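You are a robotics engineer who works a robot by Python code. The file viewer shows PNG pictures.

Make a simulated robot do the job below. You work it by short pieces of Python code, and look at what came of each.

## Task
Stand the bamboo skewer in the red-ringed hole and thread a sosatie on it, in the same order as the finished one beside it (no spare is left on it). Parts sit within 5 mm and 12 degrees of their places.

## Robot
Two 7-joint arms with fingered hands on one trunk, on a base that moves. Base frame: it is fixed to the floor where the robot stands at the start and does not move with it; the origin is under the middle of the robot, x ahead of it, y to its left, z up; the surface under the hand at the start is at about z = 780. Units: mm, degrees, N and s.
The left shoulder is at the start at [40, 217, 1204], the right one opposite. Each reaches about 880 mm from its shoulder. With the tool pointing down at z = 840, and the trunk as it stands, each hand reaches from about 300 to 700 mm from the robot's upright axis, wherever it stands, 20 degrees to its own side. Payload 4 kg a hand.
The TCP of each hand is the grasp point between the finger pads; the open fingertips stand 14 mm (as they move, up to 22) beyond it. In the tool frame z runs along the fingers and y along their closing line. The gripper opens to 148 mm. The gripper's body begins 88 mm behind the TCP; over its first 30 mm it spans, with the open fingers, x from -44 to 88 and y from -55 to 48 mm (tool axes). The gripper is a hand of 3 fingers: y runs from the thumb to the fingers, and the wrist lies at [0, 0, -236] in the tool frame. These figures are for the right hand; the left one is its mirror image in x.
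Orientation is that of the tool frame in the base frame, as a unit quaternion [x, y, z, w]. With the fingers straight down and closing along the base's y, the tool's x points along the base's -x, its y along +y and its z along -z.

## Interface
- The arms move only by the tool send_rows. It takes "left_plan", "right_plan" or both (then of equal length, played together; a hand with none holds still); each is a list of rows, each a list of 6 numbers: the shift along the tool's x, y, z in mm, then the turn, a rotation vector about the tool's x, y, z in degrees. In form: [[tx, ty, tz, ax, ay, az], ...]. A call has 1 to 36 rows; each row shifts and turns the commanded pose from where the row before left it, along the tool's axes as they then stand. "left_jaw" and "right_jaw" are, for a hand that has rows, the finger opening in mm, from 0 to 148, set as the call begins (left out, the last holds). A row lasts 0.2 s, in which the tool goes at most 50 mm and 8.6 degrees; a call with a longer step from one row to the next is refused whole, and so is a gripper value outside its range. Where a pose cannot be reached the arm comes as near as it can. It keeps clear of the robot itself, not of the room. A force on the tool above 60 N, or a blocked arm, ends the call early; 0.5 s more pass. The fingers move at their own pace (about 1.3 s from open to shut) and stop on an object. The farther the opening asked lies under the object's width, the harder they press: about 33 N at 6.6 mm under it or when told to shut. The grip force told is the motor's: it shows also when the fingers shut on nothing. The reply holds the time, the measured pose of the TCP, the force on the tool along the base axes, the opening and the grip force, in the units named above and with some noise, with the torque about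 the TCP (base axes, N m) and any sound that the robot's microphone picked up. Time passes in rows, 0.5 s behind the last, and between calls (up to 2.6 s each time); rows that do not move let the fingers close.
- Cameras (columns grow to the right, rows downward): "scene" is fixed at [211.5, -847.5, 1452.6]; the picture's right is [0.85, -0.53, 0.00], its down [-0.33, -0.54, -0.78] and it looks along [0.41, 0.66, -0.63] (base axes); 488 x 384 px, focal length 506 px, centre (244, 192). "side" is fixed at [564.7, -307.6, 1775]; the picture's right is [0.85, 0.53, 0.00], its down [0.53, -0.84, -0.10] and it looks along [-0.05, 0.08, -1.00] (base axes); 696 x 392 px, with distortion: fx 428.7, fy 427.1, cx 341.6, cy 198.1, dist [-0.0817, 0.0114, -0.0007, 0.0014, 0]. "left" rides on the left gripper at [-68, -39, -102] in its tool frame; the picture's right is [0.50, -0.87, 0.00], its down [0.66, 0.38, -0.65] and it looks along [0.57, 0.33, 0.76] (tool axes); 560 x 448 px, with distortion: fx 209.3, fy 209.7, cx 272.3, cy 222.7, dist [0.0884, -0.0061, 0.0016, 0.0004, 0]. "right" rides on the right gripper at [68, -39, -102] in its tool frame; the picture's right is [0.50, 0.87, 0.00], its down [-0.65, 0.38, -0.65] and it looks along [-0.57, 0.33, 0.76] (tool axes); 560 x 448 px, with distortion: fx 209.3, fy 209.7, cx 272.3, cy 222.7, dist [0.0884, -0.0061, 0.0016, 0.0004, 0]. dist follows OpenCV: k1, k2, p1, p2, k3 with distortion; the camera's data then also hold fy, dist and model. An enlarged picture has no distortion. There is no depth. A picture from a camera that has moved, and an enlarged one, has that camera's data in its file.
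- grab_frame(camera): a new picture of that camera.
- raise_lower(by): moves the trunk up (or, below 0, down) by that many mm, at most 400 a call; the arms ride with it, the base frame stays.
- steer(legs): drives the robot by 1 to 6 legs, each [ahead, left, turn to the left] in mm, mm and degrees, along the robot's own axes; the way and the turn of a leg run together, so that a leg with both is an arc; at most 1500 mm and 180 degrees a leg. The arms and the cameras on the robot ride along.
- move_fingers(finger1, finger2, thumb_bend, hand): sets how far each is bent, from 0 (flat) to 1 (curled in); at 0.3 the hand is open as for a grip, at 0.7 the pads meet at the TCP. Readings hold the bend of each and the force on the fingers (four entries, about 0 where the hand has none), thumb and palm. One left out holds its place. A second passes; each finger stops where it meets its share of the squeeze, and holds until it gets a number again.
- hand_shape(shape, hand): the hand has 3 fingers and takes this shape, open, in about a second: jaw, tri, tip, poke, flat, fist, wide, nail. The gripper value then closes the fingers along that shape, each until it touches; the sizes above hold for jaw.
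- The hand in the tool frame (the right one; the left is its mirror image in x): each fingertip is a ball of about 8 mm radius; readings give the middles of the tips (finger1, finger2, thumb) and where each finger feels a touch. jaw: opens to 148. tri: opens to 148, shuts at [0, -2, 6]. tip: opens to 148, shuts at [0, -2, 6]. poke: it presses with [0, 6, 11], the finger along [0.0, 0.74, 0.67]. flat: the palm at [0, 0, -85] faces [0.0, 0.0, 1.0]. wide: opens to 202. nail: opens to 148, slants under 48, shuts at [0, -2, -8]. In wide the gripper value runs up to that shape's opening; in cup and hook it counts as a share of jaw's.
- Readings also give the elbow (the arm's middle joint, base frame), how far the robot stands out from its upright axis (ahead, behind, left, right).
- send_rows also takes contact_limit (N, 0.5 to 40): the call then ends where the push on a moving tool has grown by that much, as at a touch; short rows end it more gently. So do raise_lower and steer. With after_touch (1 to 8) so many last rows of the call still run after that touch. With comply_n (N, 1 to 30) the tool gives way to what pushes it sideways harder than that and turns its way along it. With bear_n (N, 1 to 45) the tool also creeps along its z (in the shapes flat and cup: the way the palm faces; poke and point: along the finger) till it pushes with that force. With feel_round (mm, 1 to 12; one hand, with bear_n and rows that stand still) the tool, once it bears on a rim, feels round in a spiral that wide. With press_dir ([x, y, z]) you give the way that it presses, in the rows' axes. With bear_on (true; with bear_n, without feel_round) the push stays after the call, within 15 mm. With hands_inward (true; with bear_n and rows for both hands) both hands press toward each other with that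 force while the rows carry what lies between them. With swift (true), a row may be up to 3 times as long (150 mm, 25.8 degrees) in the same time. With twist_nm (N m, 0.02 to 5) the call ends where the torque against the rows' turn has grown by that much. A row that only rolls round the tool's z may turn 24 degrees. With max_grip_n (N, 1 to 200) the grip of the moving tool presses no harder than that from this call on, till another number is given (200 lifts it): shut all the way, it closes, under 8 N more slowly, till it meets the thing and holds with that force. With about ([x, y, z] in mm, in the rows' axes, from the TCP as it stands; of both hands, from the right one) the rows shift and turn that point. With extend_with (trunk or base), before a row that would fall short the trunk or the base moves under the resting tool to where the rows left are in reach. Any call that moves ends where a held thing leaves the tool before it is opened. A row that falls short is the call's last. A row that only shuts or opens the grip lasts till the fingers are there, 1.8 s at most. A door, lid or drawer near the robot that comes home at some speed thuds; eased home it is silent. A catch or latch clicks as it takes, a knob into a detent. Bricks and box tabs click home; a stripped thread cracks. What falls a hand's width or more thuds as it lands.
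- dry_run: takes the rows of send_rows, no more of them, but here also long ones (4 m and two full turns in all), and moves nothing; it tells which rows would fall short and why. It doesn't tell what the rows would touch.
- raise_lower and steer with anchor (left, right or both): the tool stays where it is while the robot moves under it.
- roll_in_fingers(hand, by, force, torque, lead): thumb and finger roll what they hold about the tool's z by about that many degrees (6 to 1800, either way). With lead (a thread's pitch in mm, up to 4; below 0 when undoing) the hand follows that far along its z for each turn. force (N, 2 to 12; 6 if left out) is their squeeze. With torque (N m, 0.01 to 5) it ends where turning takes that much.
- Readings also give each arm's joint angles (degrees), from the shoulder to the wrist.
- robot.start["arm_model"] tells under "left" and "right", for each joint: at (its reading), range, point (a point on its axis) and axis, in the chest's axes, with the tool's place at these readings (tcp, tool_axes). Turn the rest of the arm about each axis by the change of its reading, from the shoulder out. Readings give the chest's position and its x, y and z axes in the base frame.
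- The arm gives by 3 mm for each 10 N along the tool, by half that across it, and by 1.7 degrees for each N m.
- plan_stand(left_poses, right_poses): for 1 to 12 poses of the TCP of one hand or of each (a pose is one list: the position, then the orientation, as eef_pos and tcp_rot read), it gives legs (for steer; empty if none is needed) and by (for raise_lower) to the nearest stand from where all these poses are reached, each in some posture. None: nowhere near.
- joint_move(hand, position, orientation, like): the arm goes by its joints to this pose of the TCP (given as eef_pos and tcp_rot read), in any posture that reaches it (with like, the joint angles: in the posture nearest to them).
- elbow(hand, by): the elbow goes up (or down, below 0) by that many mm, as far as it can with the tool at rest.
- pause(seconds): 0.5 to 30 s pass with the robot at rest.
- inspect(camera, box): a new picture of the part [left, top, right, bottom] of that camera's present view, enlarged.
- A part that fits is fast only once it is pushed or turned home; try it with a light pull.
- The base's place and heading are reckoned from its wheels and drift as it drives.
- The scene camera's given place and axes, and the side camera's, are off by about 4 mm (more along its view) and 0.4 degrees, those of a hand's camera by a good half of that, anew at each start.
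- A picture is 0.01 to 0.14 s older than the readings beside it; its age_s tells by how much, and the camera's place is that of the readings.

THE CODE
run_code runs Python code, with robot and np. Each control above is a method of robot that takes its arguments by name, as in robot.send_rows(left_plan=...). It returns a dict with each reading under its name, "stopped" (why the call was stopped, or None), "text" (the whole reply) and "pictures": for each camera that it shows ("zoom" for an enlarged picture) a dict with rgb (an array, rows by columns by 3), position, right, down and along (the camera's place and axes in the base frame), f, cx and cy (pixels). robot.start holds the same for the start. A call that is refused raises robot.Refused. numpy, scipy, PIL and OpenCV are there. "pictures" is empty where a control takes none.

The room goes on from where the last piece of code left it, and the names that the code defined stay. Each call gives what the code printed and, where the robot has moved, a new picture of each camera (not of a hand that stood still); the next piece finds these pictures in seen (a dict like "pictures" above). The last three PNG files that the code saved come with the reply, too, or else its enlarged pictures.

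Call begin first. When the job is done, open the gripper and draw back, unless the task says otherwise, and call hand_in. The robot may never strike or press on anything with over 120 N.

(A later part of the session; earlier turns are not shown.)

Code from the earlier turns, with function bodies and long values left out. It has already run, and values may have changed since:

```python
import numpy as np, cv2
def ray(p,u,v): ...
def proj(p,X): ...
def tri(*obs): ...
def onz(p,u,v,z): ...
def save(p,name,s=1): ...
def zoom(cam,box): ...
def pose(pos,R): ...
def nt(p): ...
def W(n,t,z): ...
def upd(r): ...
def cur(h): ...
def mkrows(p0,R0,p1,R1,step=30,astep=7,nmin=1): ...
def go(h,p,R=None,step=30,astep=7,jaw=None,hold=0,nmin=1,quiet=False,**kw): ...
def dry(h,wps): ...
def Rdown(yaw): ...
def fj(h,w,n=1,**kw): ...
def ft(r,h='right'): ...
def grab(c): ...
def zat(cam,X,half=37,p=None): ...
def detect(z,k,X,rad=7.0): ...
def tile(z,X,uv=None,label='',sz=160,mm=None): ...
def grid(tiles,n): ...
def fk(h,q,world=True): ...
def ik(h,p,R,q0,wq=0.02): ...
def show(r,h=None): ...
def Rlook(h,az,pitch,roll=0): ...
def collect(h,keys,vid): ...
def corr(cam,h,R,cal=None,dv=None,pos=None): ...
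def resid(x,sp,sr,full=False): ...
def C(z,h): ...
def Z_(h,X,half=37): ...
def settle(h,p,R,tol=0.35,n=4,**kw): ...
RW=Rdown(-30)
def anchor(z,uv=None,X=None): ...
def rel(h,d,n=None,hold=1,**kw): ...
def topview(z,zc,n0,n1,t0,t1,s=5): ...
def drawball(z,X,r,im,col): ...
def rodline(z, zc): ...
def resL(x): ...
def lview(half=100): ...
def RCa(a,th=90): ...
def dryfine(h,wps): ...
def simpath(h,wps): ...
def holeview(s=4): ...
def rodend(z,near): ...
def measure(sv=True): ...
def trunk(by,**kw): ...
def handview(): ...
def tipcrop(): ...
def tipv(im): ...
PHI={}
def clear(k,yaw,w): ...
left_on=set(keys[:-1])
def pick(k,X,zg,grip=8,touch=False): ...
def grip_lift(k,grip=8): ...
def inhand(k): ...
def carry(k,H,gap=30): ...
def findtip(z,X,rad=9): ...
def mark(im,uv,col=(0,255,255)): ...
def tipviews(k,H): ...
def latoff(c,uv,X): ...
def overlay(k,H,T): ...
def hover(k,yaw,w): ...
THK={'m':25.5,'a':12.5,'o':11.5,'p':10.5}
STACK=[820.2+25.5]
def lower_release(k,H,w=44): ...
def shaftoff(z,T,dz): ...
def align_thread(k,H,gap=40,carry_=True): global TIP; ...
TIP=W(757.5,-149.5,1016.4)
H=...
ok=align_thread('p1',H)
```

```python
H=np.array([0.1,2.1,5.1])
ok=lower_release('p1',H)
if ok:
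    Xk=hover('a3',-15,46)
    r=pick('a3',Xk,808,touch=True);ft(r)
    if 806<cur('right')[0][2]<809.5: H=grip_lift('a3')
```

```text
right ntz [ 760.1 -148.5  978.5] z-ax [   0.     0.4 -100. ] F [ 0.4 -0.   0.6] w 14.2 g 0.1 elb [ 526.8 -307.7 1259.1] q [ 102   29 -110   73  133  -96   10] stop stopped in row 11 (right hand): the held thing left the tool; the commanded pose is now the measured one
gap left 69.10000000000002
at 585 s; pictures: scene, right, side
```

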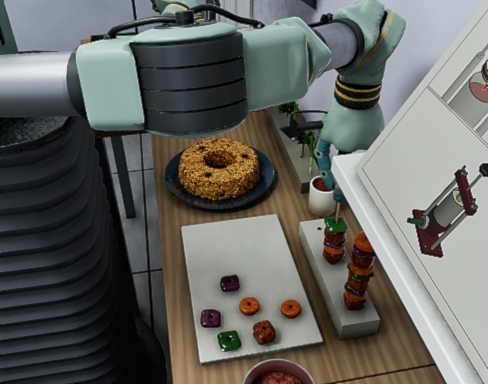

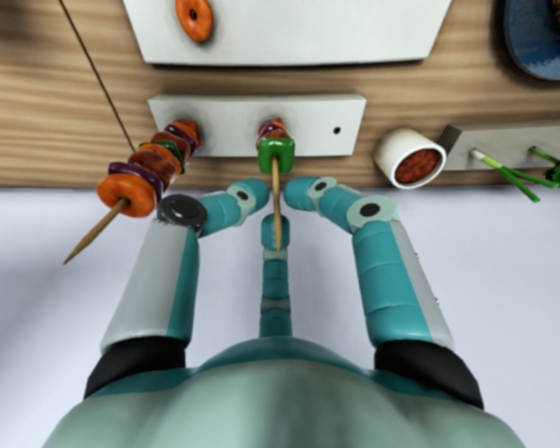

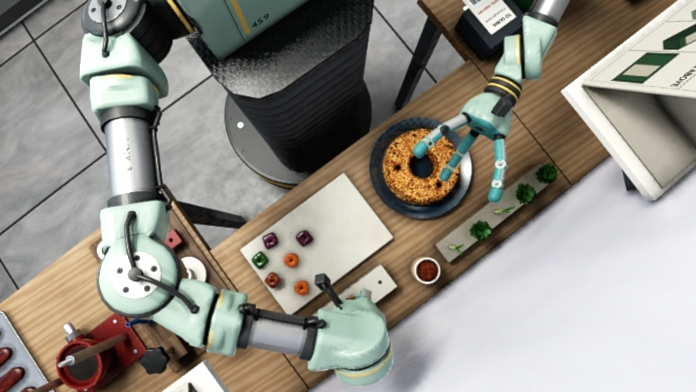

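```python
r=fj('right',44,4);ft(r)
pos,R=cur('right')
r=go('right',np.r_[pos[:2],1052],RW,step=12,contact_limit=4)
STACK[0]+=THK['p'];left_on.discard('p1')
zl=Z_('left',W(762,-160,915),68);save(zl,'c.png',1.5)
Xk=hover('a3',-15,46)
r=pick('a3',Xk,808,touch=True);ft(r)
if 806<cur('right')[0][2]<809.5: H=grip_lift('a3')
```

```text
jaw 44.0 0.1 [0.58, 0.58, 0.58] [[26.0, 14.3, 5.5], [-26.5, 14.5, 6.7], [0.6, -30.1, 5.9]] [0.1, 0.0, 0.0, 0.1, 0.0, 0.0]
right ntz [ 759.5 -147.6 1052.3] z-ax [   0.     0.4 -100. ] F [-0.2  0.1  0.5] w 44.0 g 0.1 elb [ 519.9 -300.  1298.1] q [ 109   28 -109   71  142 -104   12] stop None
right ntz [ 670.7 -221.4  843.6] z-ax [   0.    -0.2 -100. ] F [-0.4 -0.5 -0.3] w 46.1 g 0.1 elb [ 473.1 -397.9 1174.5] q [  86   46 -107   94  110  -84   -2] stop None
a3 hole [ 668.4 -223.3  802.9] shift [-1.7 -1.3  0. ]
right ntz [ 667.5 -223.1  811.7] z-ax [   0.    -0.4 -100. ] F [ 0.5  0.5 -0.5] w 46.1 g 0.0 elb [ 469.6 -395.9 1158.7] q [  82   46 -107   92  106  -81   -3] stop None
right ntz [ 668.2 -222.4  807.4] z-ax [   0.    -0.2 -100. ] F [ 0.5 -0.4  0.5] w 46.4 g 0.2 elb [ 469.2 -393.8 1153.1] q [  82   45 -107   92  106  -80   -4] stop stopped in row 7 (right hand): the force on the tool changed by as much as was asked; the commanded pose now lies on the row's line, as far along as the tool got
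  >> right_touch: [[25.1, 18.2, 14.8], [-24.9, 16.8, 15.0], -]
touch z 807.4
jaw 46.4 0.2 [0.57, 0.58, 0.57] [[26.7, 14.1, 5.8], [-27.4, 15.0, 6.3], [0.1, -30.9, 6.5]] [0.4, 0.8, 0.0, 0.1, 0.0, 0.1]
jaw 28.8 7.9 [0.62, 0.63, 0.63] [[19.8, 11.2, 5.0], [-19.5, 10.3, 5.3], [0.1, -20.3, 5.2]] [7.8, 6.3, 0.0, 0.1, 6.4, 0.1]
right ntz [ 668.1 -222.3  807.2] z-ax [   0.    -0.4 -100. ] F [-0.8 -0.7  0.3] w 28.8 g 8.6 elb [ 474.  -395.9 1153.5] q [  82   45 -107   92  106  -80   -3] stop None
  >> right_touch: [[14.1, 8.4, 5.0], [-12.8, 9.5, 4.3], [2.3, -15.2, 4.5]]
jaw 28.8 8.6 [0.62, 0.63, 0.63] [[19.8, 11.2, 5.0], [-19.5, 10.3, 5.3], [0.1, -20.3, 5.2]] [7.8, 6.2, 0.0, 0.1, 6.5, 0.1]
right ntz [ 667.5 -222.7  817.9] z-ax [   0.    -0.4 -100. ] F [ 0.2  0.2 -0.9] w 28.8 g 7.7 elb [ 473.5 -396.4 1160.1] q [  83   46 -107   93  107  -82   -2] stop None
  >> right_touch: [[15.5, 7.8, 5.0], [-13.8, 10.5, 5.0], [1.1, -15.2, 5.5]]
right ntz [ 669.4 -223.4  849.1] z-ax [   0.    -0.4 -100. ] F [ 0.3 -0.7  0.9] w 28.8 g 5.6 elb [ 469.6 -398.4 1177.6] q [  87   47 -106   95  110  -85   -1] stop None
  >> right_touch: [[13.8, 9.6, 4.7], [-13.8, 9.3, 6.3], [1.0, -14.7, 4.6]]
jaw 28.8 5.6 [0.62, 0.63, 0.63] [[18.4, 12.3, 4.8], [-18.6, 10.9, 6.4], [0.1, -20.3, 5.2]] [5.9, 5.6, 0.0, 0.1, 5.3, 0.0]
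hole in tool [1.9 1.4 4.3]
at 606 s; pictures: scene, right, side, c.png, b.png, a.png
```

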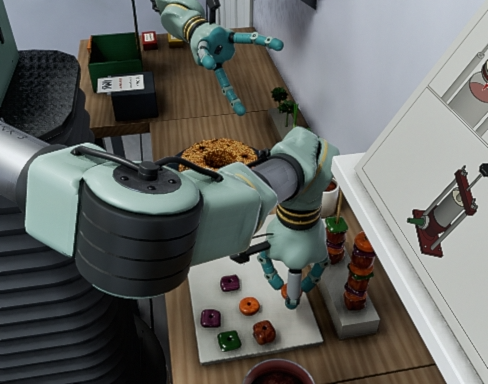

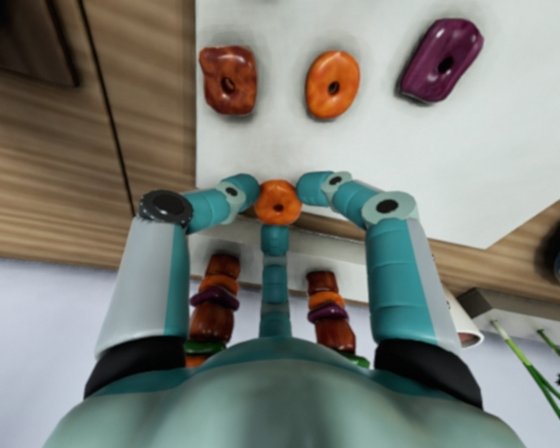

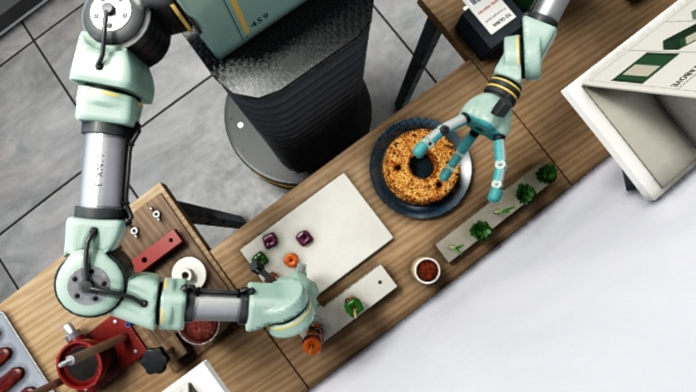

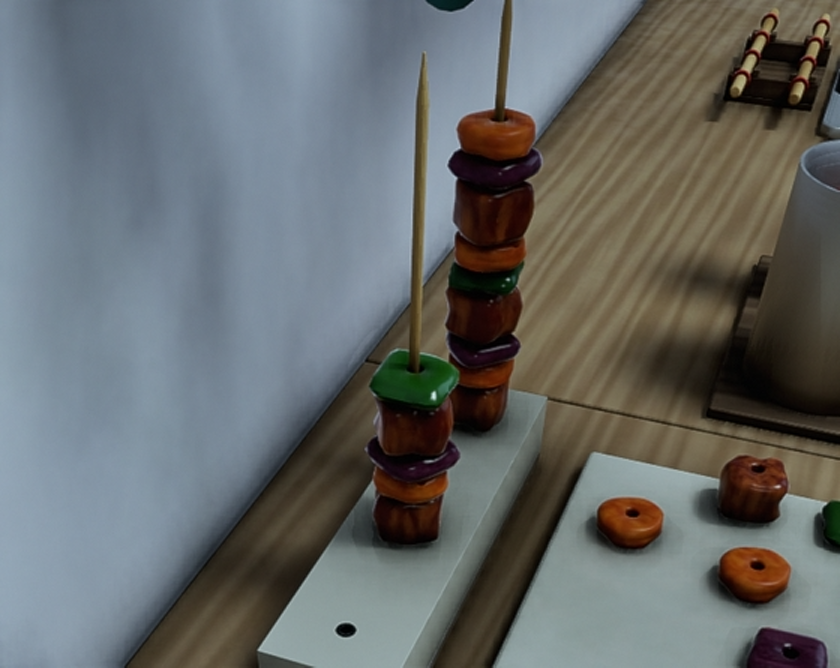

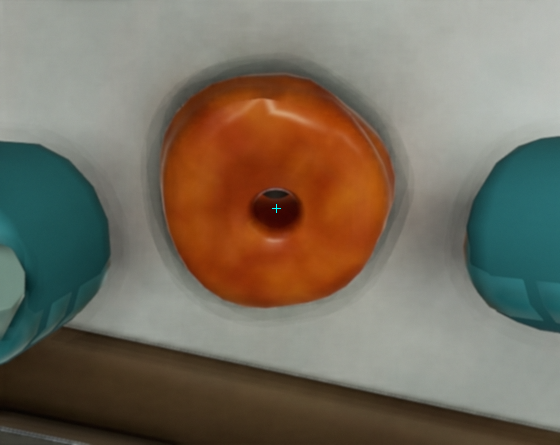

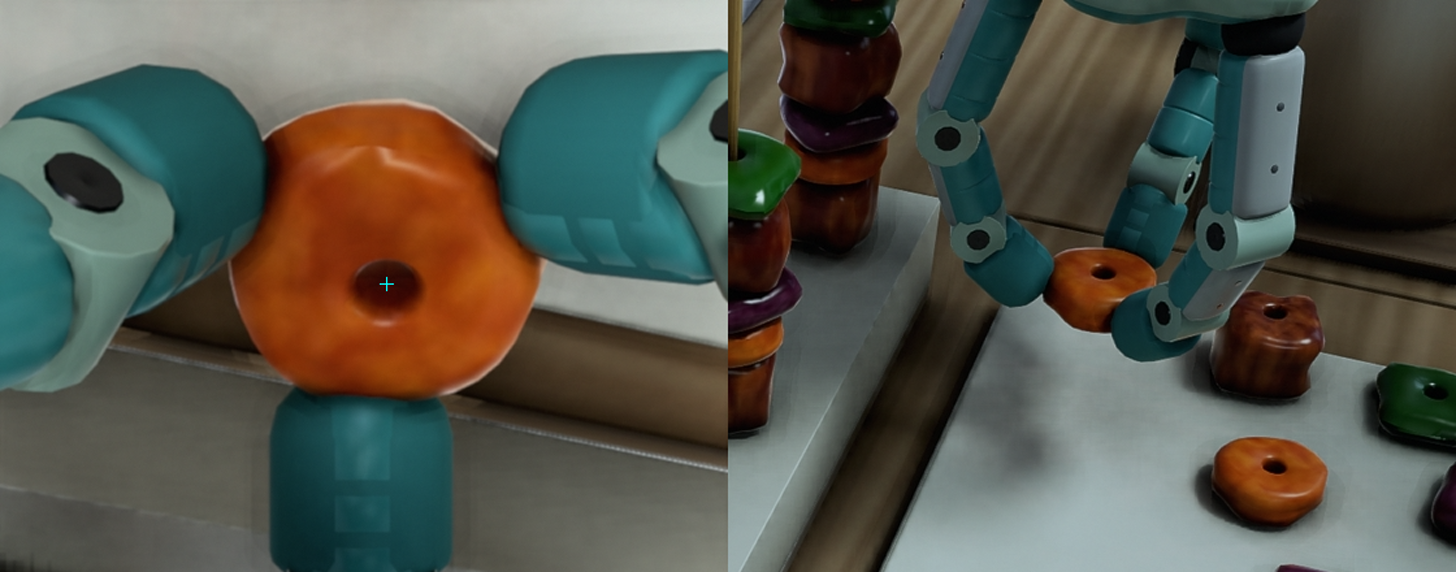

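```python
r=upd(robot.pause(seconds=2.5));show(r,'right');ft(r)
H2=inhand('a3');print(H,H2)
if H2 is not None and np.linalg.norm(H2-H)<1.0 and min(np.array(r['right_finger forces'])[[0,1,4]])>4:
    H=H2.copy();H[2]-=0.6
    ok=align_thread('a3',H);print(ok)
```

```text
right ntz [ 669.4 -223.3  849. ] z-ax [   0.    -0.4 -100. ] F [1.6 0.9 0. ] w 29.7 g 5.6 elb [ 469.6 -398.4 1177.6] q [  87   47 -106   95  110  -85   -1] stop None
  >> right_touch: [[15.6, 9.0, 5.1], [-13.5, 10.4, 5.0], [1.2, -14.7, 4.8]]
jaw 29.7 5.6 [0.62, 0.63, 0.63] [[20.6, 11.3, 4.8], [-19.3, 10.1, 4.8], [0.1, -20.3, 5.2]] [5.3, 4.5, 0.1, 0.0, 4.8, 0.0]
hole in tool [2.1 1.6 4.3]
[1.9 1.4 4.3] [2.1 1.6 4.3]
right ntz [ 759.4 -147.1 1070.8] z-ax [  -0.2    0.6 -100. ] F [-0.2  1.1  0.4] w 29.5 g 8.3 elb [ 518.6 -302.6 1301.9] q [ 109   28 -106   70  143 -108   14] stop None
  >> right_touch: [[14.7, 8.2, 5.6], [-13.5, 9.9, 5.0], [0.8, -14.9, 4.9]]
jaw 29.5 8.3 [0.62, 0.63, 0.63] [[19.2, 11.1, 4.9], [-18.6, 10.6, 5.8], [0.7, -20.2, 5.3]] [7.7, 5.8, 0.1, 0.1, 6.2, 0.0]
tip [ 761.6 -146.9 1016.4] [ 760.9 -147.  1016.6] [0.5 0.5]
hole [ 761.  -145.9 1067.1] tool [-0.8  1.9  3.7]
right ntz [ 760.3 -148.2 1038.3] z-ax [  -0.2    0.6 -100. ] F [-0.7 -1.1  0. ] w 29.5 g 7.6 elb [ 522.3 -305.7 1284.4] q [ 106   29 -106   71  139 -105   13] stop None
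  >> right_touch: [[14.9, 8.8, 4.7], [-14.3, 10.2, 4.8], [1.4, -14.9, 5.5]]
resid [ 1.1 -0.3  0. ] shaft 0.34765177719947116 5.474816202010201
hole rel tip [-1.1  0.3 18.2]
right ntz [ 760.9 -148.3 1024.8] z-ax [  -0.2    0.6 -100. ] F [-0.1 -0.2 -0.1] w 28.7 g 8.0 elb [ 524.3 -309.1 1277.4] q [ 104   29 -106   72  137 -103   13] stop None
  >> right_touch: [[13.4, 9.7, 5.1], [-14.4, 10.0, 6.2], [1.2, -14.0, 5.2]]
right ntz [ 759.9 -147.9 1006.1] z-ax [  -0.2    0.6 -100. ] F [ 0.9  0.4 -0.1] w 29.1 g 8.3 elb [ 524.  -308.4 1269.4] q [ 103   29 -107   72  135 -100   12] stop None
  >> right_touch: [[14.9, 8.9, 5.3], [-14.3, 10.2, 4.8], [1.4, -14.1, 5.1]]
jaw 29.1 8.3 [0.62, 0.62, 0.63] [[19.9, 12.2, 5.1], [-18.6, 12.1, 5.2], [0.7, -20.2, 5.3]] [8.1, 5.9, 0.0, 0.0, 6.1, 0.0]
hole rel tip [  2.1   1.3 -14. ]
True
at 623 s; pictures: scene, right, side, a.png
```

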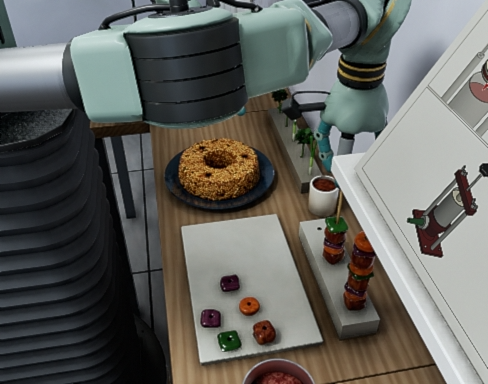

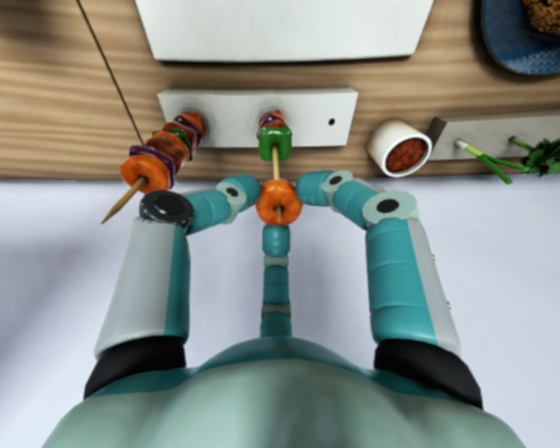

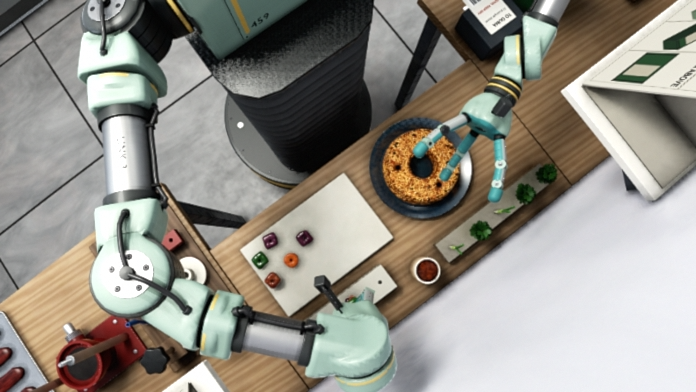

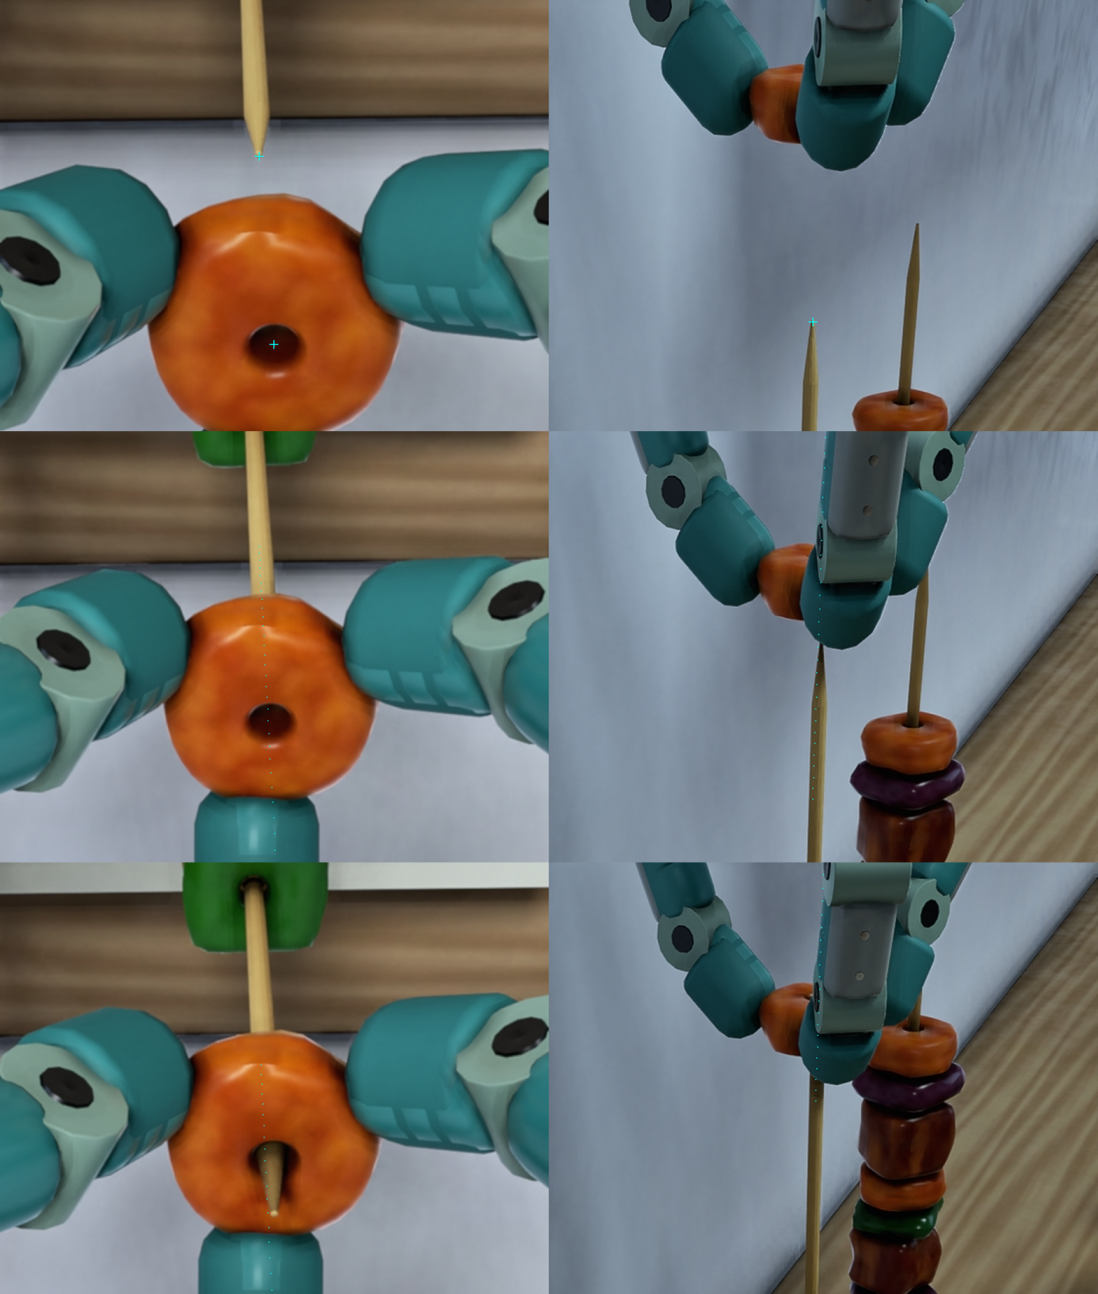

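```python
H=np.array([-0.5,1.9,3.7])
ok=lower_release('a3',H)
print([(round(y),round(float(clear('m3',y,51)),1)) for y in PHI['m3']+30*np.arange(-2,3)])
if ok:
    Xk=hover('m3',-16,51)
    r=pick('m3',Xk,812)
    if r and not r['stopped']: H=grip_lift('m3')
```

```text
right ntz [ 762.7 -149.3  937.1] z-ax [   0.4   -0.4 -100. ] F [-0.7 -0.3  0.1] w 28.6 g 8.4 elb [ 533.6 -310.  1228. ] q [  96   29 -106   73  127  -94   10] stop None
  >> right_touch: [[15.2, 8.3, 5.8], [-14.6, 10.1, 4.5], [1.6, -14.6, 5.9]]
gap left 16.899999999999977
right ntz [ 762.5 -149.3  937.1] z-ax [   0.4   -0.4 -100. ] F [-0.1  0.6 -0.6] w 43.5 g 0.0 elb [ 531.8 -305.1 1227.4] q [  96   29 -106   73  127  -94   10] stop None
jaw 43.5 0.0 [0.58, 0.59, 0.58] [[26.1, 15.1, 5.7], [-25.0, 14.6, 6.5], [0.9, -29.2, 6.0]] [0.1, 0.1, 0.0, 0.1, 0.0, 0.0]
right ntz [ 763.5 -149.4 1052.5] z-ax [  -0.6    0.6 -100. ] F [-0.3  0.5  0.5] w 43.5 g 0.0 elb [ 521.7 -302.  1296.4] q [ 108   28 -107   70  141 -106   12] stop None
[(-46, -5.4), (-16, 6.2), (14, -9.8), (44, -12.1), (74, -5.4)]
right ntz [ 618.3 -264.8  849.2] z-ax [  -0.2   -0.2 -100. ] F [-0.1 -0.  -0.2] w 51.6 g 0.0 elb [ 423.3 -445.7 1177.5] q [  86   57 -106  105  107  -85    0] stop None
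m3 hole [ 617.1 -264.1  816.2] shift [-0.3 -0.6  0. ]
right ntz [ 617.2 -264.9  816.3] z-ax [   0.    -0.2 -100. ] F [ 0.2 -0.3  0.3] w 51.6 g 0.0 elb [ 422.1 -440.7 1159.4] q [  82   56 -106  103  103  -81   -1] stop None
right ntz [ 617.5 -262.9  812.7] z-ax [   0.    0. -100.] F [ 1.   0.2 -1.2] w 51.6 g 0.0 elb [ 423.5 -441.2 1161.4] q [  81   56 -106  103  102  -81   -1] stop None
jaw 28.9 7.8 [0.62, 0.63, 0.62] [[19.9, 10.9, 5.9], [-18.1, 10.6, 4.5], [0.4, -20.8, 6.4]] [6.2, 6.2, 0.1, 0.1, 6.1, 0.0]
right ntz [ 617.5 -263.   812.6] z-ax [   0.    -0.2 -100. ] F [ 0.4 -0.4 -0.2] w 29.1 g 7.4 elb [ 423.5 -441.2 1161.4] q [  81   56 -106  103  102  -81   -1] stop None
  >> right_touch: [[15.9, 7.1, 4.5], [-13.1, 7.9, 5.3], [2.0, -15.4, 5.0]]
jaw 29.1 7.4 [0.62, 0.63, 0.62] [[20.3, 11.0, 4.7], [-17.7, 9.6, 4.4], [0.4, -20.8, 6.4]] [6.6, 5.9, 0.0, 0.1, 6.7, 0.0]
right ntz [ 616.4 -263.4  824.3] z-ax [   0.    0. -100.] F [-0.5 -0.4  0.4] w 29.1 g 7.8 elb [ 423.4 -441.6 1164.8] q [  83   56 -106  104  104  -82    0] stop None
  >> right_touch: [[15.9, 6.8, 5.2], [-12.9, 8.0, 4.2], [1.7, -17.1, 4.8]]
right ntz [ 617.1 -261.3  852.7] z-ax [   0.    0. -100.] F [ 0.2 -0.1 -0.5] w 29.1 g 7.9 elb [ 417.9 -446.1 1179.8] q [  86   57 -106  106  107  -86    1] stop None
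  >> right_touch: [[16.4, 7.0, 4.8], [-12.7, 7.5, 5.1], [1.5, -16.6, 5.6]]
jaw 29.1 7.9 [0.62, 0.63, 0.62] [[20.3, 11.0, 4.7], [-17.7, 9.6, 4.4], [0.4, -20.8, 6.4]] [6.6, 5.9, 0.0, 0.1, 6.7, 0.0]
hole in tool [-0.8  0.2 -3.6]
at 651 s; pictures: scene, right, side, c.png, b.png, a.png
```

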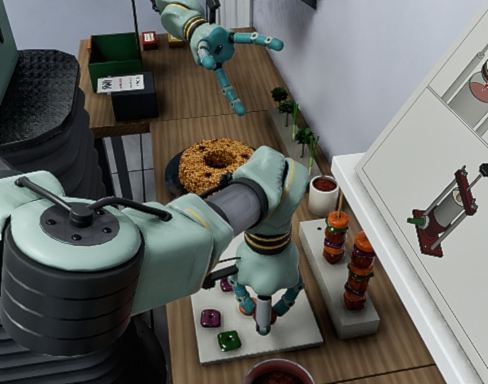

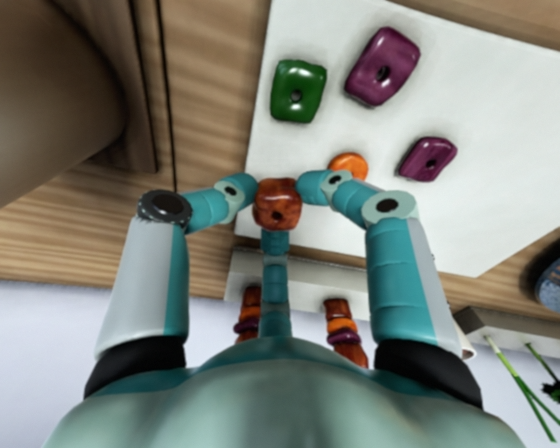

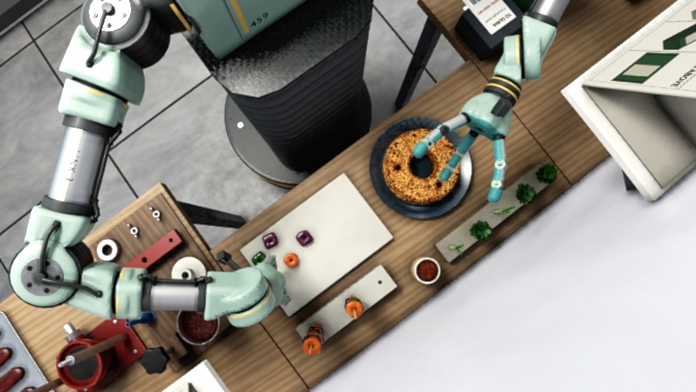

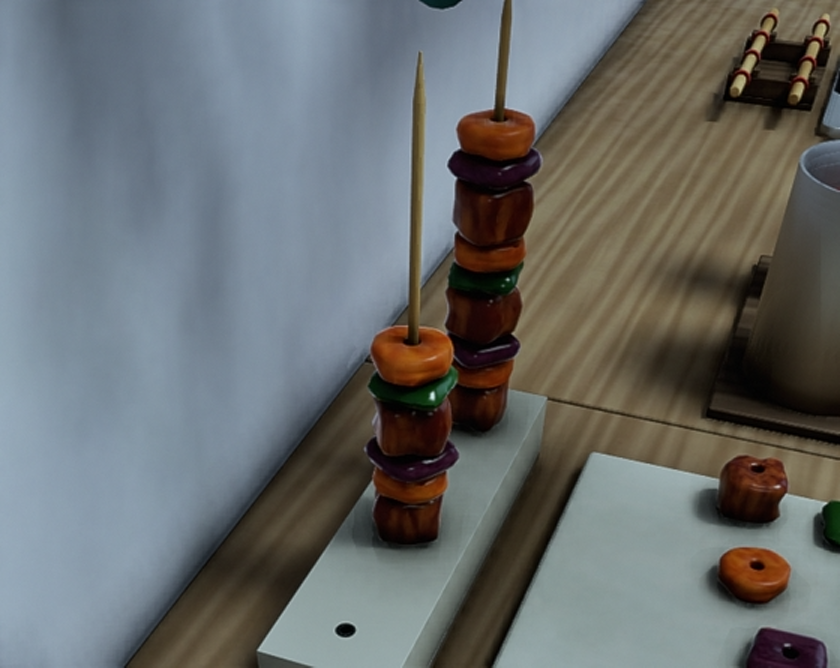

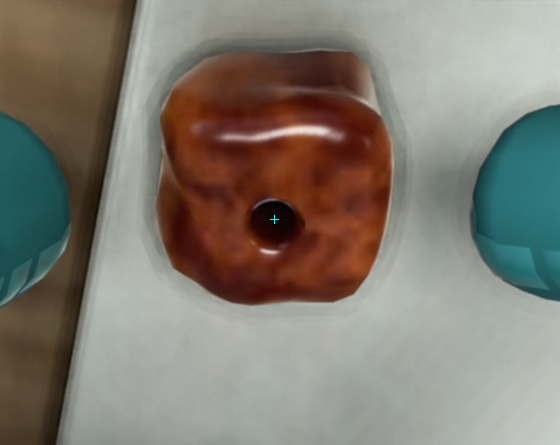

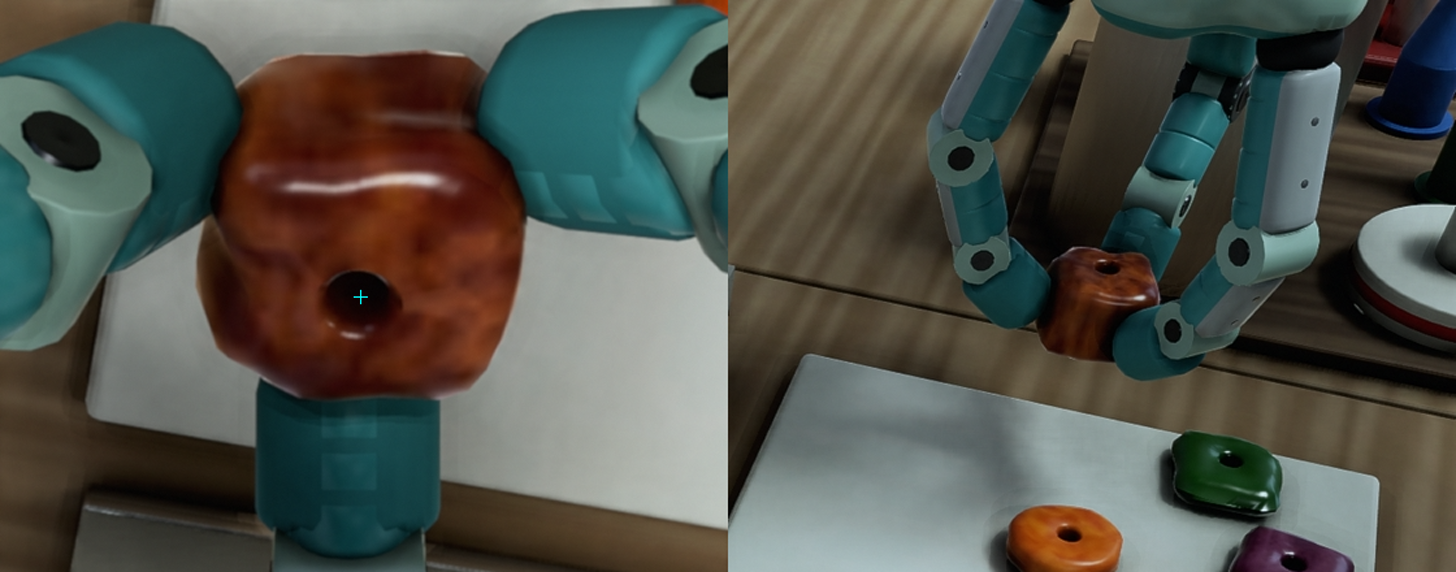

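```python
print(H, STACK, TIP)
H[2]-=0.6
ok=align_thread('m3',H)
print(ok)
```

```text
[-0.8  0.2 -3.6] [918.2] [ 654.4 -415.8 1016.4]
right ntz [ 761.3 -147.9 1074.6] z-ax [  -0.2    0.4 -100. ] F [-0.6 -0.1  0.2] w 30.1 g 5.9 elb [ 521.  -304.2 1305.6] q [ 108   28 -105   69  142 -109   14] stop None
  >> right_touch: [[16.5, 6.5, 4.7], [-12.9, 7.5, 5.7], [2.1, -15.2, 4.9]]
jaw 30.1 5.9 [0.62, 0.63, 0.62] [[20.0, 11.0, 6.2], [-18.9, 11.1, 6.3], [0.6, -20.7, 5.4]] [5.2, 3.2, 0.0, 0.0, 5.4, 0.0]
tip [ 764.  -146.2 1016.4] [ 762.4 -146.4 1017. ] [1.2 1.2]
hole [ 765.1 -145.8 1078.8] tool [-2.3  3.8 -4.2]
right ntz [ 760.  -147.6 1042.1] z-ax [  -0.2    0.4 -100. ] F [-0.3 -0.2  0.2] w 29.9 g 5.7 elb [ 523.3 -307.3 1284.4] q [ 105   29 -104   72  138 -106   14] stop None
  >> right_touch: [[15.5, 7.1, 5.2], [-12.9, 8.1, 5.4], [2.3, -16.0, 6.0]]
resid [2.7 0.9 0. ] shaft -0.6871666726305642 4.6496785934535865
right ntz [ 760.6 -148.1 1043.2] z-ax [  -0.2    0.4 -100. ] F [-0.8 -0.2 -0.6] w 29.9 g 5.2 elb [ 523.2 -307.  1288.5] q [ 105   29 -104   71  138 -106   14] stop None
  >> right_touch: [[16.5, 7.5, 5.3], [-13.4, 7.6, 5.8], [1.3, -16.5, 4.5]]
resid [2.  1.3 0. ] shaft -5.161777344467046 13.53827178359412
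right ntz [ 762.7 -147.1 1042.5] z-ax [  -0.2    0.4 -100. ] F [0.3 0.3 0. ] w 29.9 g 5.7 elb [ 523.  -304.6 1286.6] q [ 105   29 -104   71  138 -106   13] stop None
  >> right_touch: [[16.0, 6.8, 4.5], [-13.1, 8.3, 6.3], [2.1, -15.8, 4.7]]
resid [-0.6  1.   0. ] shaft -5.2977068550953605 13.31581967634851
right ntz [ 761.6 -146.9 1043.6] z-ax [  -0.2    0.4 -100. ] F [0.2 0.1 0.3] w 29.9 g 5.1 elb [ 523.  -304.6 1286.6] q [ 105   29 -104   71  138 -106   14] stop None
  >> right_touch: [[15.9, 7.3, 4.3], [-13.1, 8.2, 5.8], [2.3, -16.2, 4.9]]
hole rel tip [-0.7  0.1 31.4]
right ntz [ 760.7 -146.9 1029.7] z-ax [  -0.2    0.4 -100. ] F [0.8 0.4 0. ] w 29.8 g 5.8 elb [ 525.8 -307.9 1276.2] q [ 104   29 -104   72  136 -104   13] stop None
  >> right_touch: [[15.8, 6.9, 5.0], [-14.5, 8.3, 5.8], [2.0, -15.5, 5.0]]
right ntz [ 762.7 -147.2  998.3] z-ax [  -0.2    0.4 -100. ] F [ 0.2  0.8 -0.9] w 29.5 g 6.2 elb [ 527.1 -308.3 1257.8] q [ 100   29 -104   72  133 -101   12] stop None
  >> right_touch: [[16.1, 5.9, 5.1], [-13.7, 7.9, 6.1], [2.4, -16.5, 5.3]]
jaw 29.5 6.2 [0.62, 0.63, 0.62] [[20.9, 10.7, 6.0], [-18.7, 10.1, 6.1], [0.6, -20.7, 5.4]] [5.1, 3.1, 0.0, 0.0, 5.5, 0.1]
hole rel tip [ -0.6  -1.7 -13.9]
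True
at 668 s; pictures: scene, right, side, a.png
```

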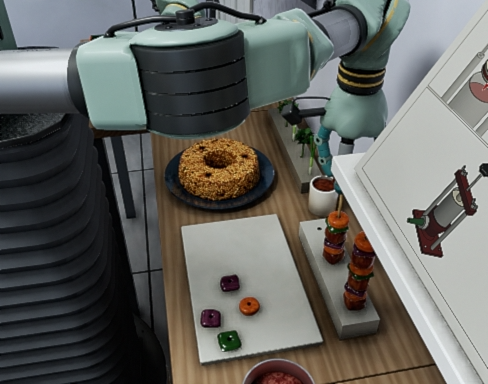

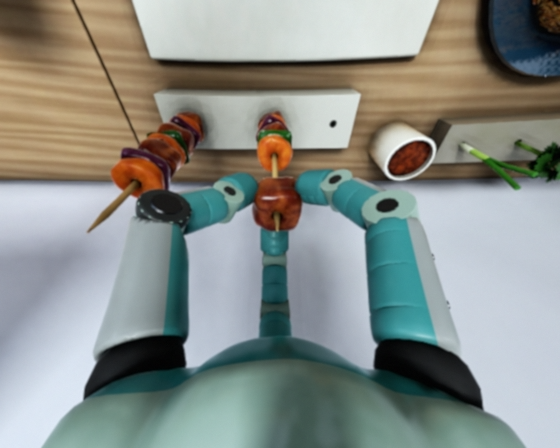

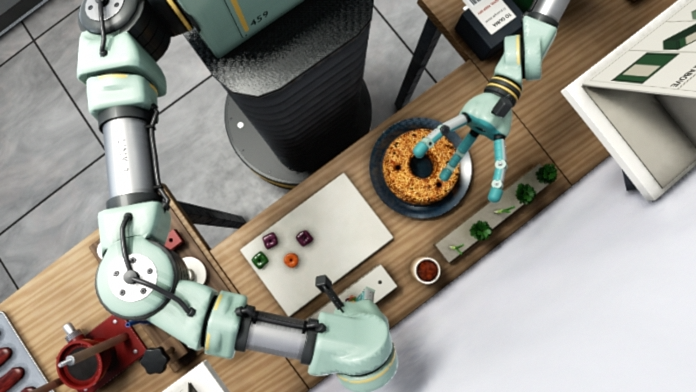

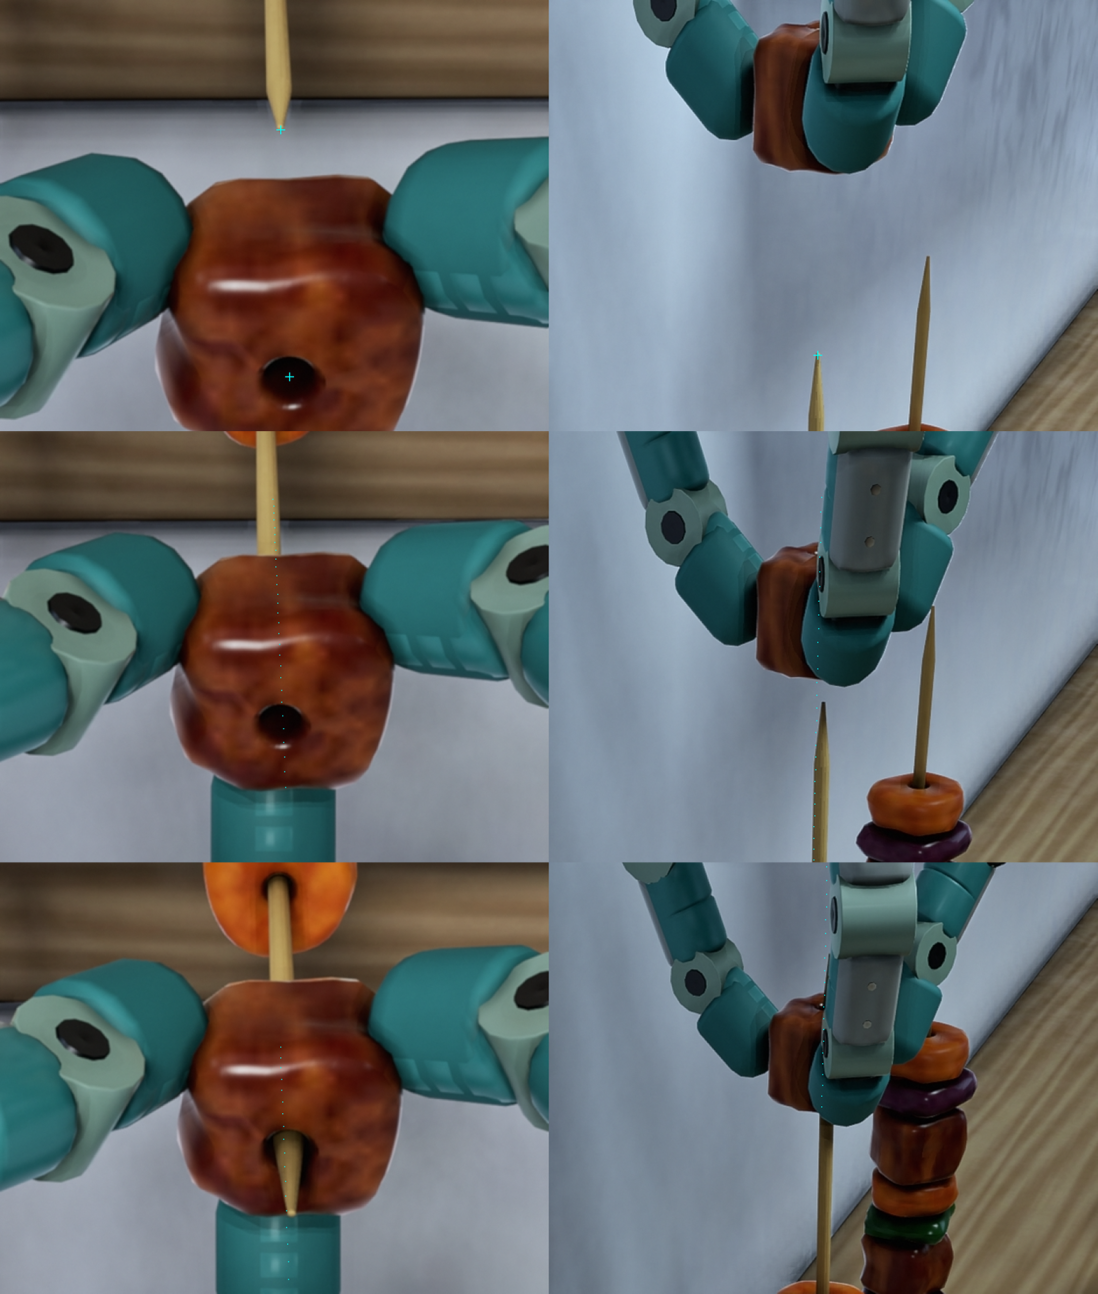

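```python
H=np.array([-2.3,3.8,-4.2])
lower_release('m3',H)
print(STACK)
```

```text
right ntz [ 758.  -149.9  939. ] z-ax [   0.4   -0.6 -100. ] F [-0.1 -0.2 -0.8] w 29.6 g 5.1 elb [ 530.6 -310.4 1224.6] q [  94   30 -104   74  125  -96   11] stop None
  >> right_touch: [[16.7, 6.5, 4.9], [-13.3, 7.6, 5.9], [1.7, -16.1, 4.8]]
gap left 0.8999999999999773
right ntz [ 758.3 -149.9  938.7] z-ax [   0.5   -0.8 -100. ] F [-0.1  0.9  0. ] w 44.5 g 0.1 elb [ 528.7 -308.5 1224. ] q [  94   30 -104   74  125  -96   11] stop None
jaw 44.5 0.1 [0.58, 0.58, 0.58] [[25.7, 15.0, 5.4], [-26.7, 15.0, 6.1], [0.3, -30.3, 6.4]] [0.1, 0.1, 0.0, 0.1, 0.0, 0.0]
right ntz [ 758.5 -150.7 1050.4] z-ax [  -0.6    0.2 -100. ] F [ 0.8 -0.7 -0.2] w 44.5 g 0.0 elb [ 521.3 -307.3 1287.5] q [ 105   29 -103   71  139 -108   15] stop None
[943.7]
at 679 s; pictures: scene, right, side, c.png
```

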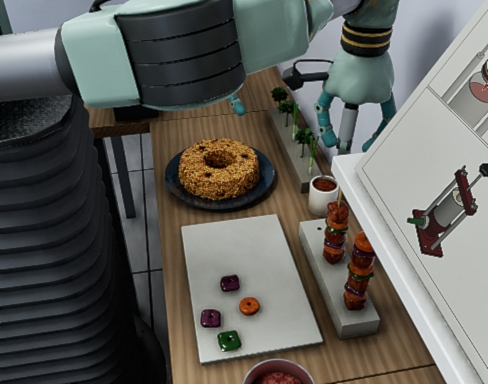

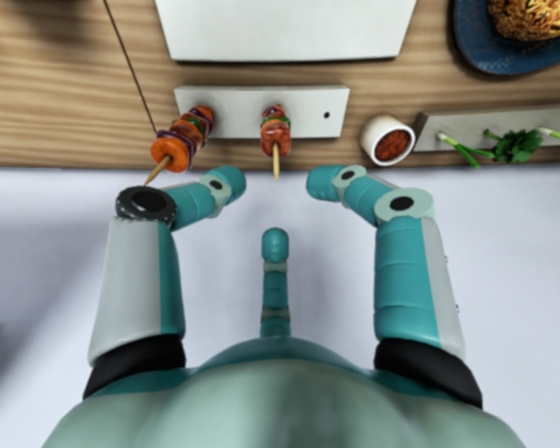

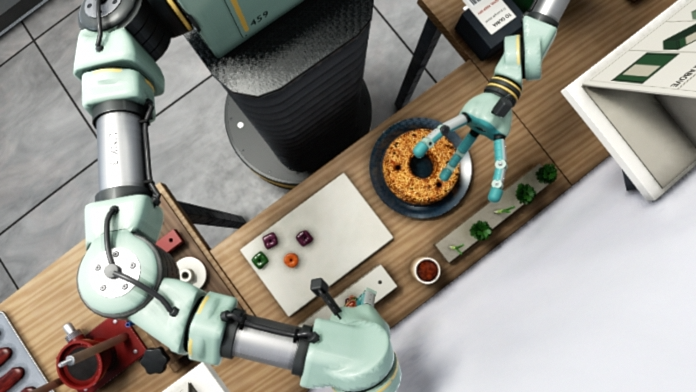

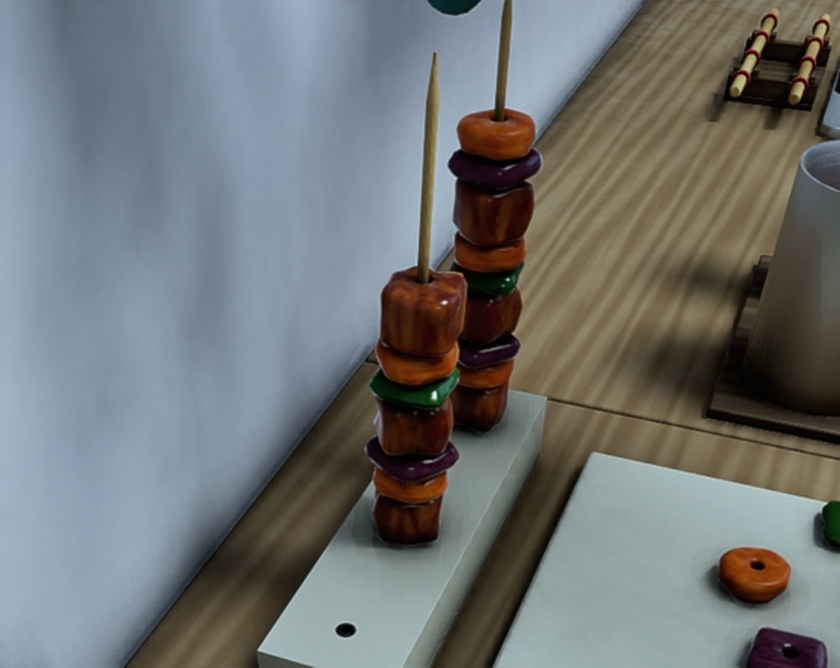

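```python
print(left_on)
for y in (-58,-43,-28,-13):
    print(y, clear('o2',y,52))
Xk=hover('o2',-28,52)
print(nt(Xk))
```

```text
{'o2', 'p2', 'o3', 'a2'}
-58 10.613294017833148
-43 12.591445225197603
-28 8.563971129929609
-13 8.49045503103153
right ntz [ 581.2 -148.9  842. ] z-ax [  -0.4    0.  -100. ] F [0.7 0.3 0.3] w 52.5 g 0.1 elb [ 476.3 -392.2 1175.3] q [  86   45 -109  116  101  -85   36] stop None
o2 hole [ 581.2 -151.8  802.4] shift [-1.3 -1.3  0. ]
[ 581.2 -151.8  802.4]
at 685 s; pictures: scene, right, side, b.png
```

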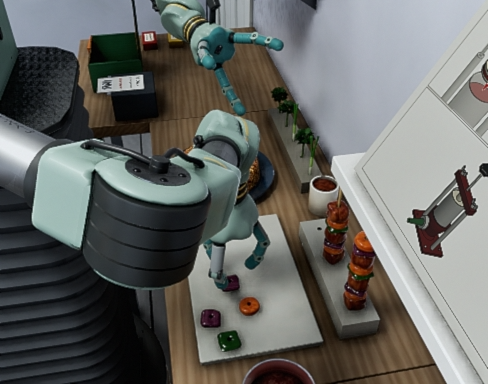

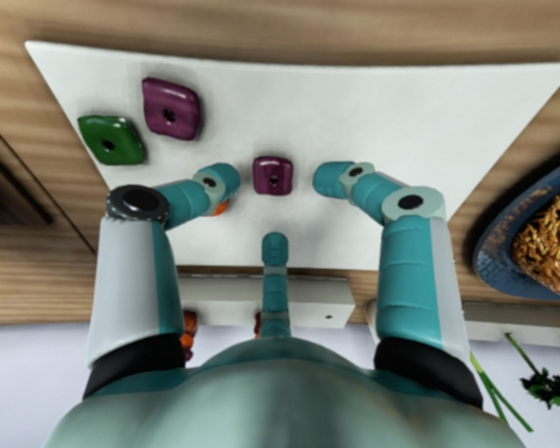

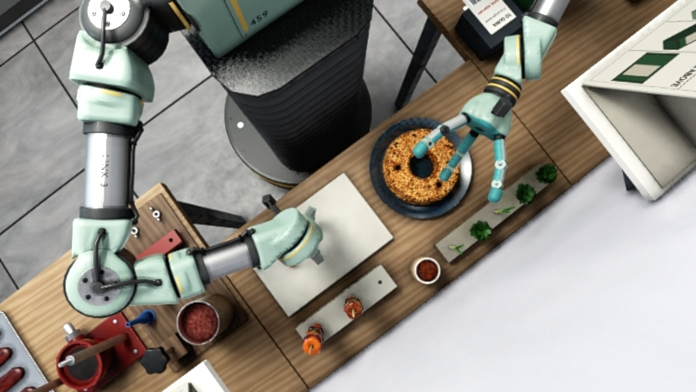

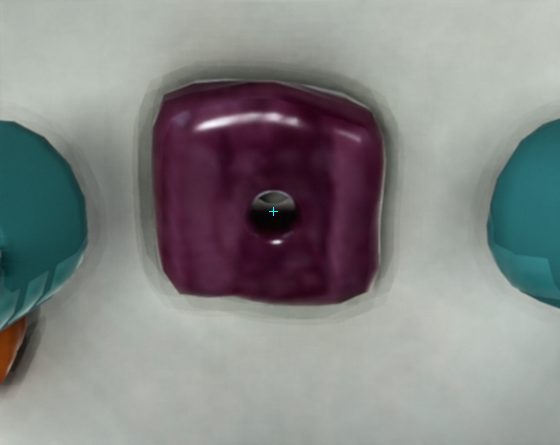

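```python
r=pick('o2',Xk,808,touch=True)
z=cur('right')[0][2]
print(z)
if 806<z<809.5:
    H=grip_lift('o2')
    print(H)
```

```text
right ntz [ 582.8 -151.1  812.6] z-ax [  -0.4    0.  -100. ] F [-0.1  0.9 -0.1] w 52.5 g 0.1 elb [ 474.5 -390.4 1155.7] q [  82   44 -109  114   97  -82   34] stop None
right ntz [ 581.6 -151.8  806.7] z-ax [  -0.2    0.  -100. ] F [ 0.  -0.3  0.7] w 52.5 g 0.1 elb [ 473.2 -387.  1154.7] q [  81   44 -110  113   96  -82   34] stop stopped in row 8 (right hand): the force on the tool changed by as much as was asked; the commanded pose now lies on the row's line, as far along as the tool got
  >> right_touch: [-, [-27.8, 17.2, 15.8], -]
touch z 806.7
806.7
jaw 31.2 5.7 [0.62, 0.62, 0.61] [[20.0, 12.0, 5.8], [-19.7, 11.5, 5.7], [-0.2, -22.4, 5.6]] [5.9, 3.6, 0.1, 0.1, 4.8, 0.0]
right ntz [ 581.5 -152.1  806.8] z-ax [  -0.4    0.2 -100. ] F [-0.1  0.9  1.5] w 31.2 g 5.9 elb [ 473.2 -387.  1154.7] q [  81   44 -109  113   96  -82   34] stop None
  >> right_touch: [[17.2, 8.2, 7.7], [-14.3, 8.9, 6.4], [1.8, -19.1, 6.1]]
jaw 31.2 5.9 [0.62, 0.62, 0.61] [[20.0, 12.0, 5.8], [-19.7, 11.5, 5.7], [-0.2, -22.4, 5.6]] [5.9, 3.6, 0.0, 0.0, 4.8, 0.0]
right ntz [ 582.4 -153.6  818.6] z-ax [  -0.6    0.  -100. ] F [1.3 0.1 0.5] w 31.5 g 5.7 elb [ 474.1 -389.3 1162.4] q [  82   45 -109  114   98  -83   34] stop None
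  >> right_touch: [[17.4, 7.0, 5.6], [-13.4, 8.3, 5.6], [1.9, -17.8, 6.2]]
right ntz [ 581.8 -152.7  846.1] z-ax [  -0.4    0.  -100. ] F [-0.5  0.9  0.5] w 31.5 g 5.9 elb [ 475.8 -394.3 1177.8] q [  86   45 -109  116  102  -85   35] stop None
  >> right_touch: [[16.4, 6.6, 6.3], [-14.3, 8.2, 4.9], [1.7, -17.0, 5.8]]
jaw 31.5 5.9 [0.62, 0.62, 0.61] [[19.6, 12.3, 5.2], [-19.7, 11.5, 5.7], [1.3, -23.8, 5.8]] [5.4, 3.4, 0.0, 0.0, 5.3, 0.0]
hole in tool [0.9 0.6 4.4]
[0.9 0.6 4.4]
at 695 s; pictures: scene, right, side, a.png
```

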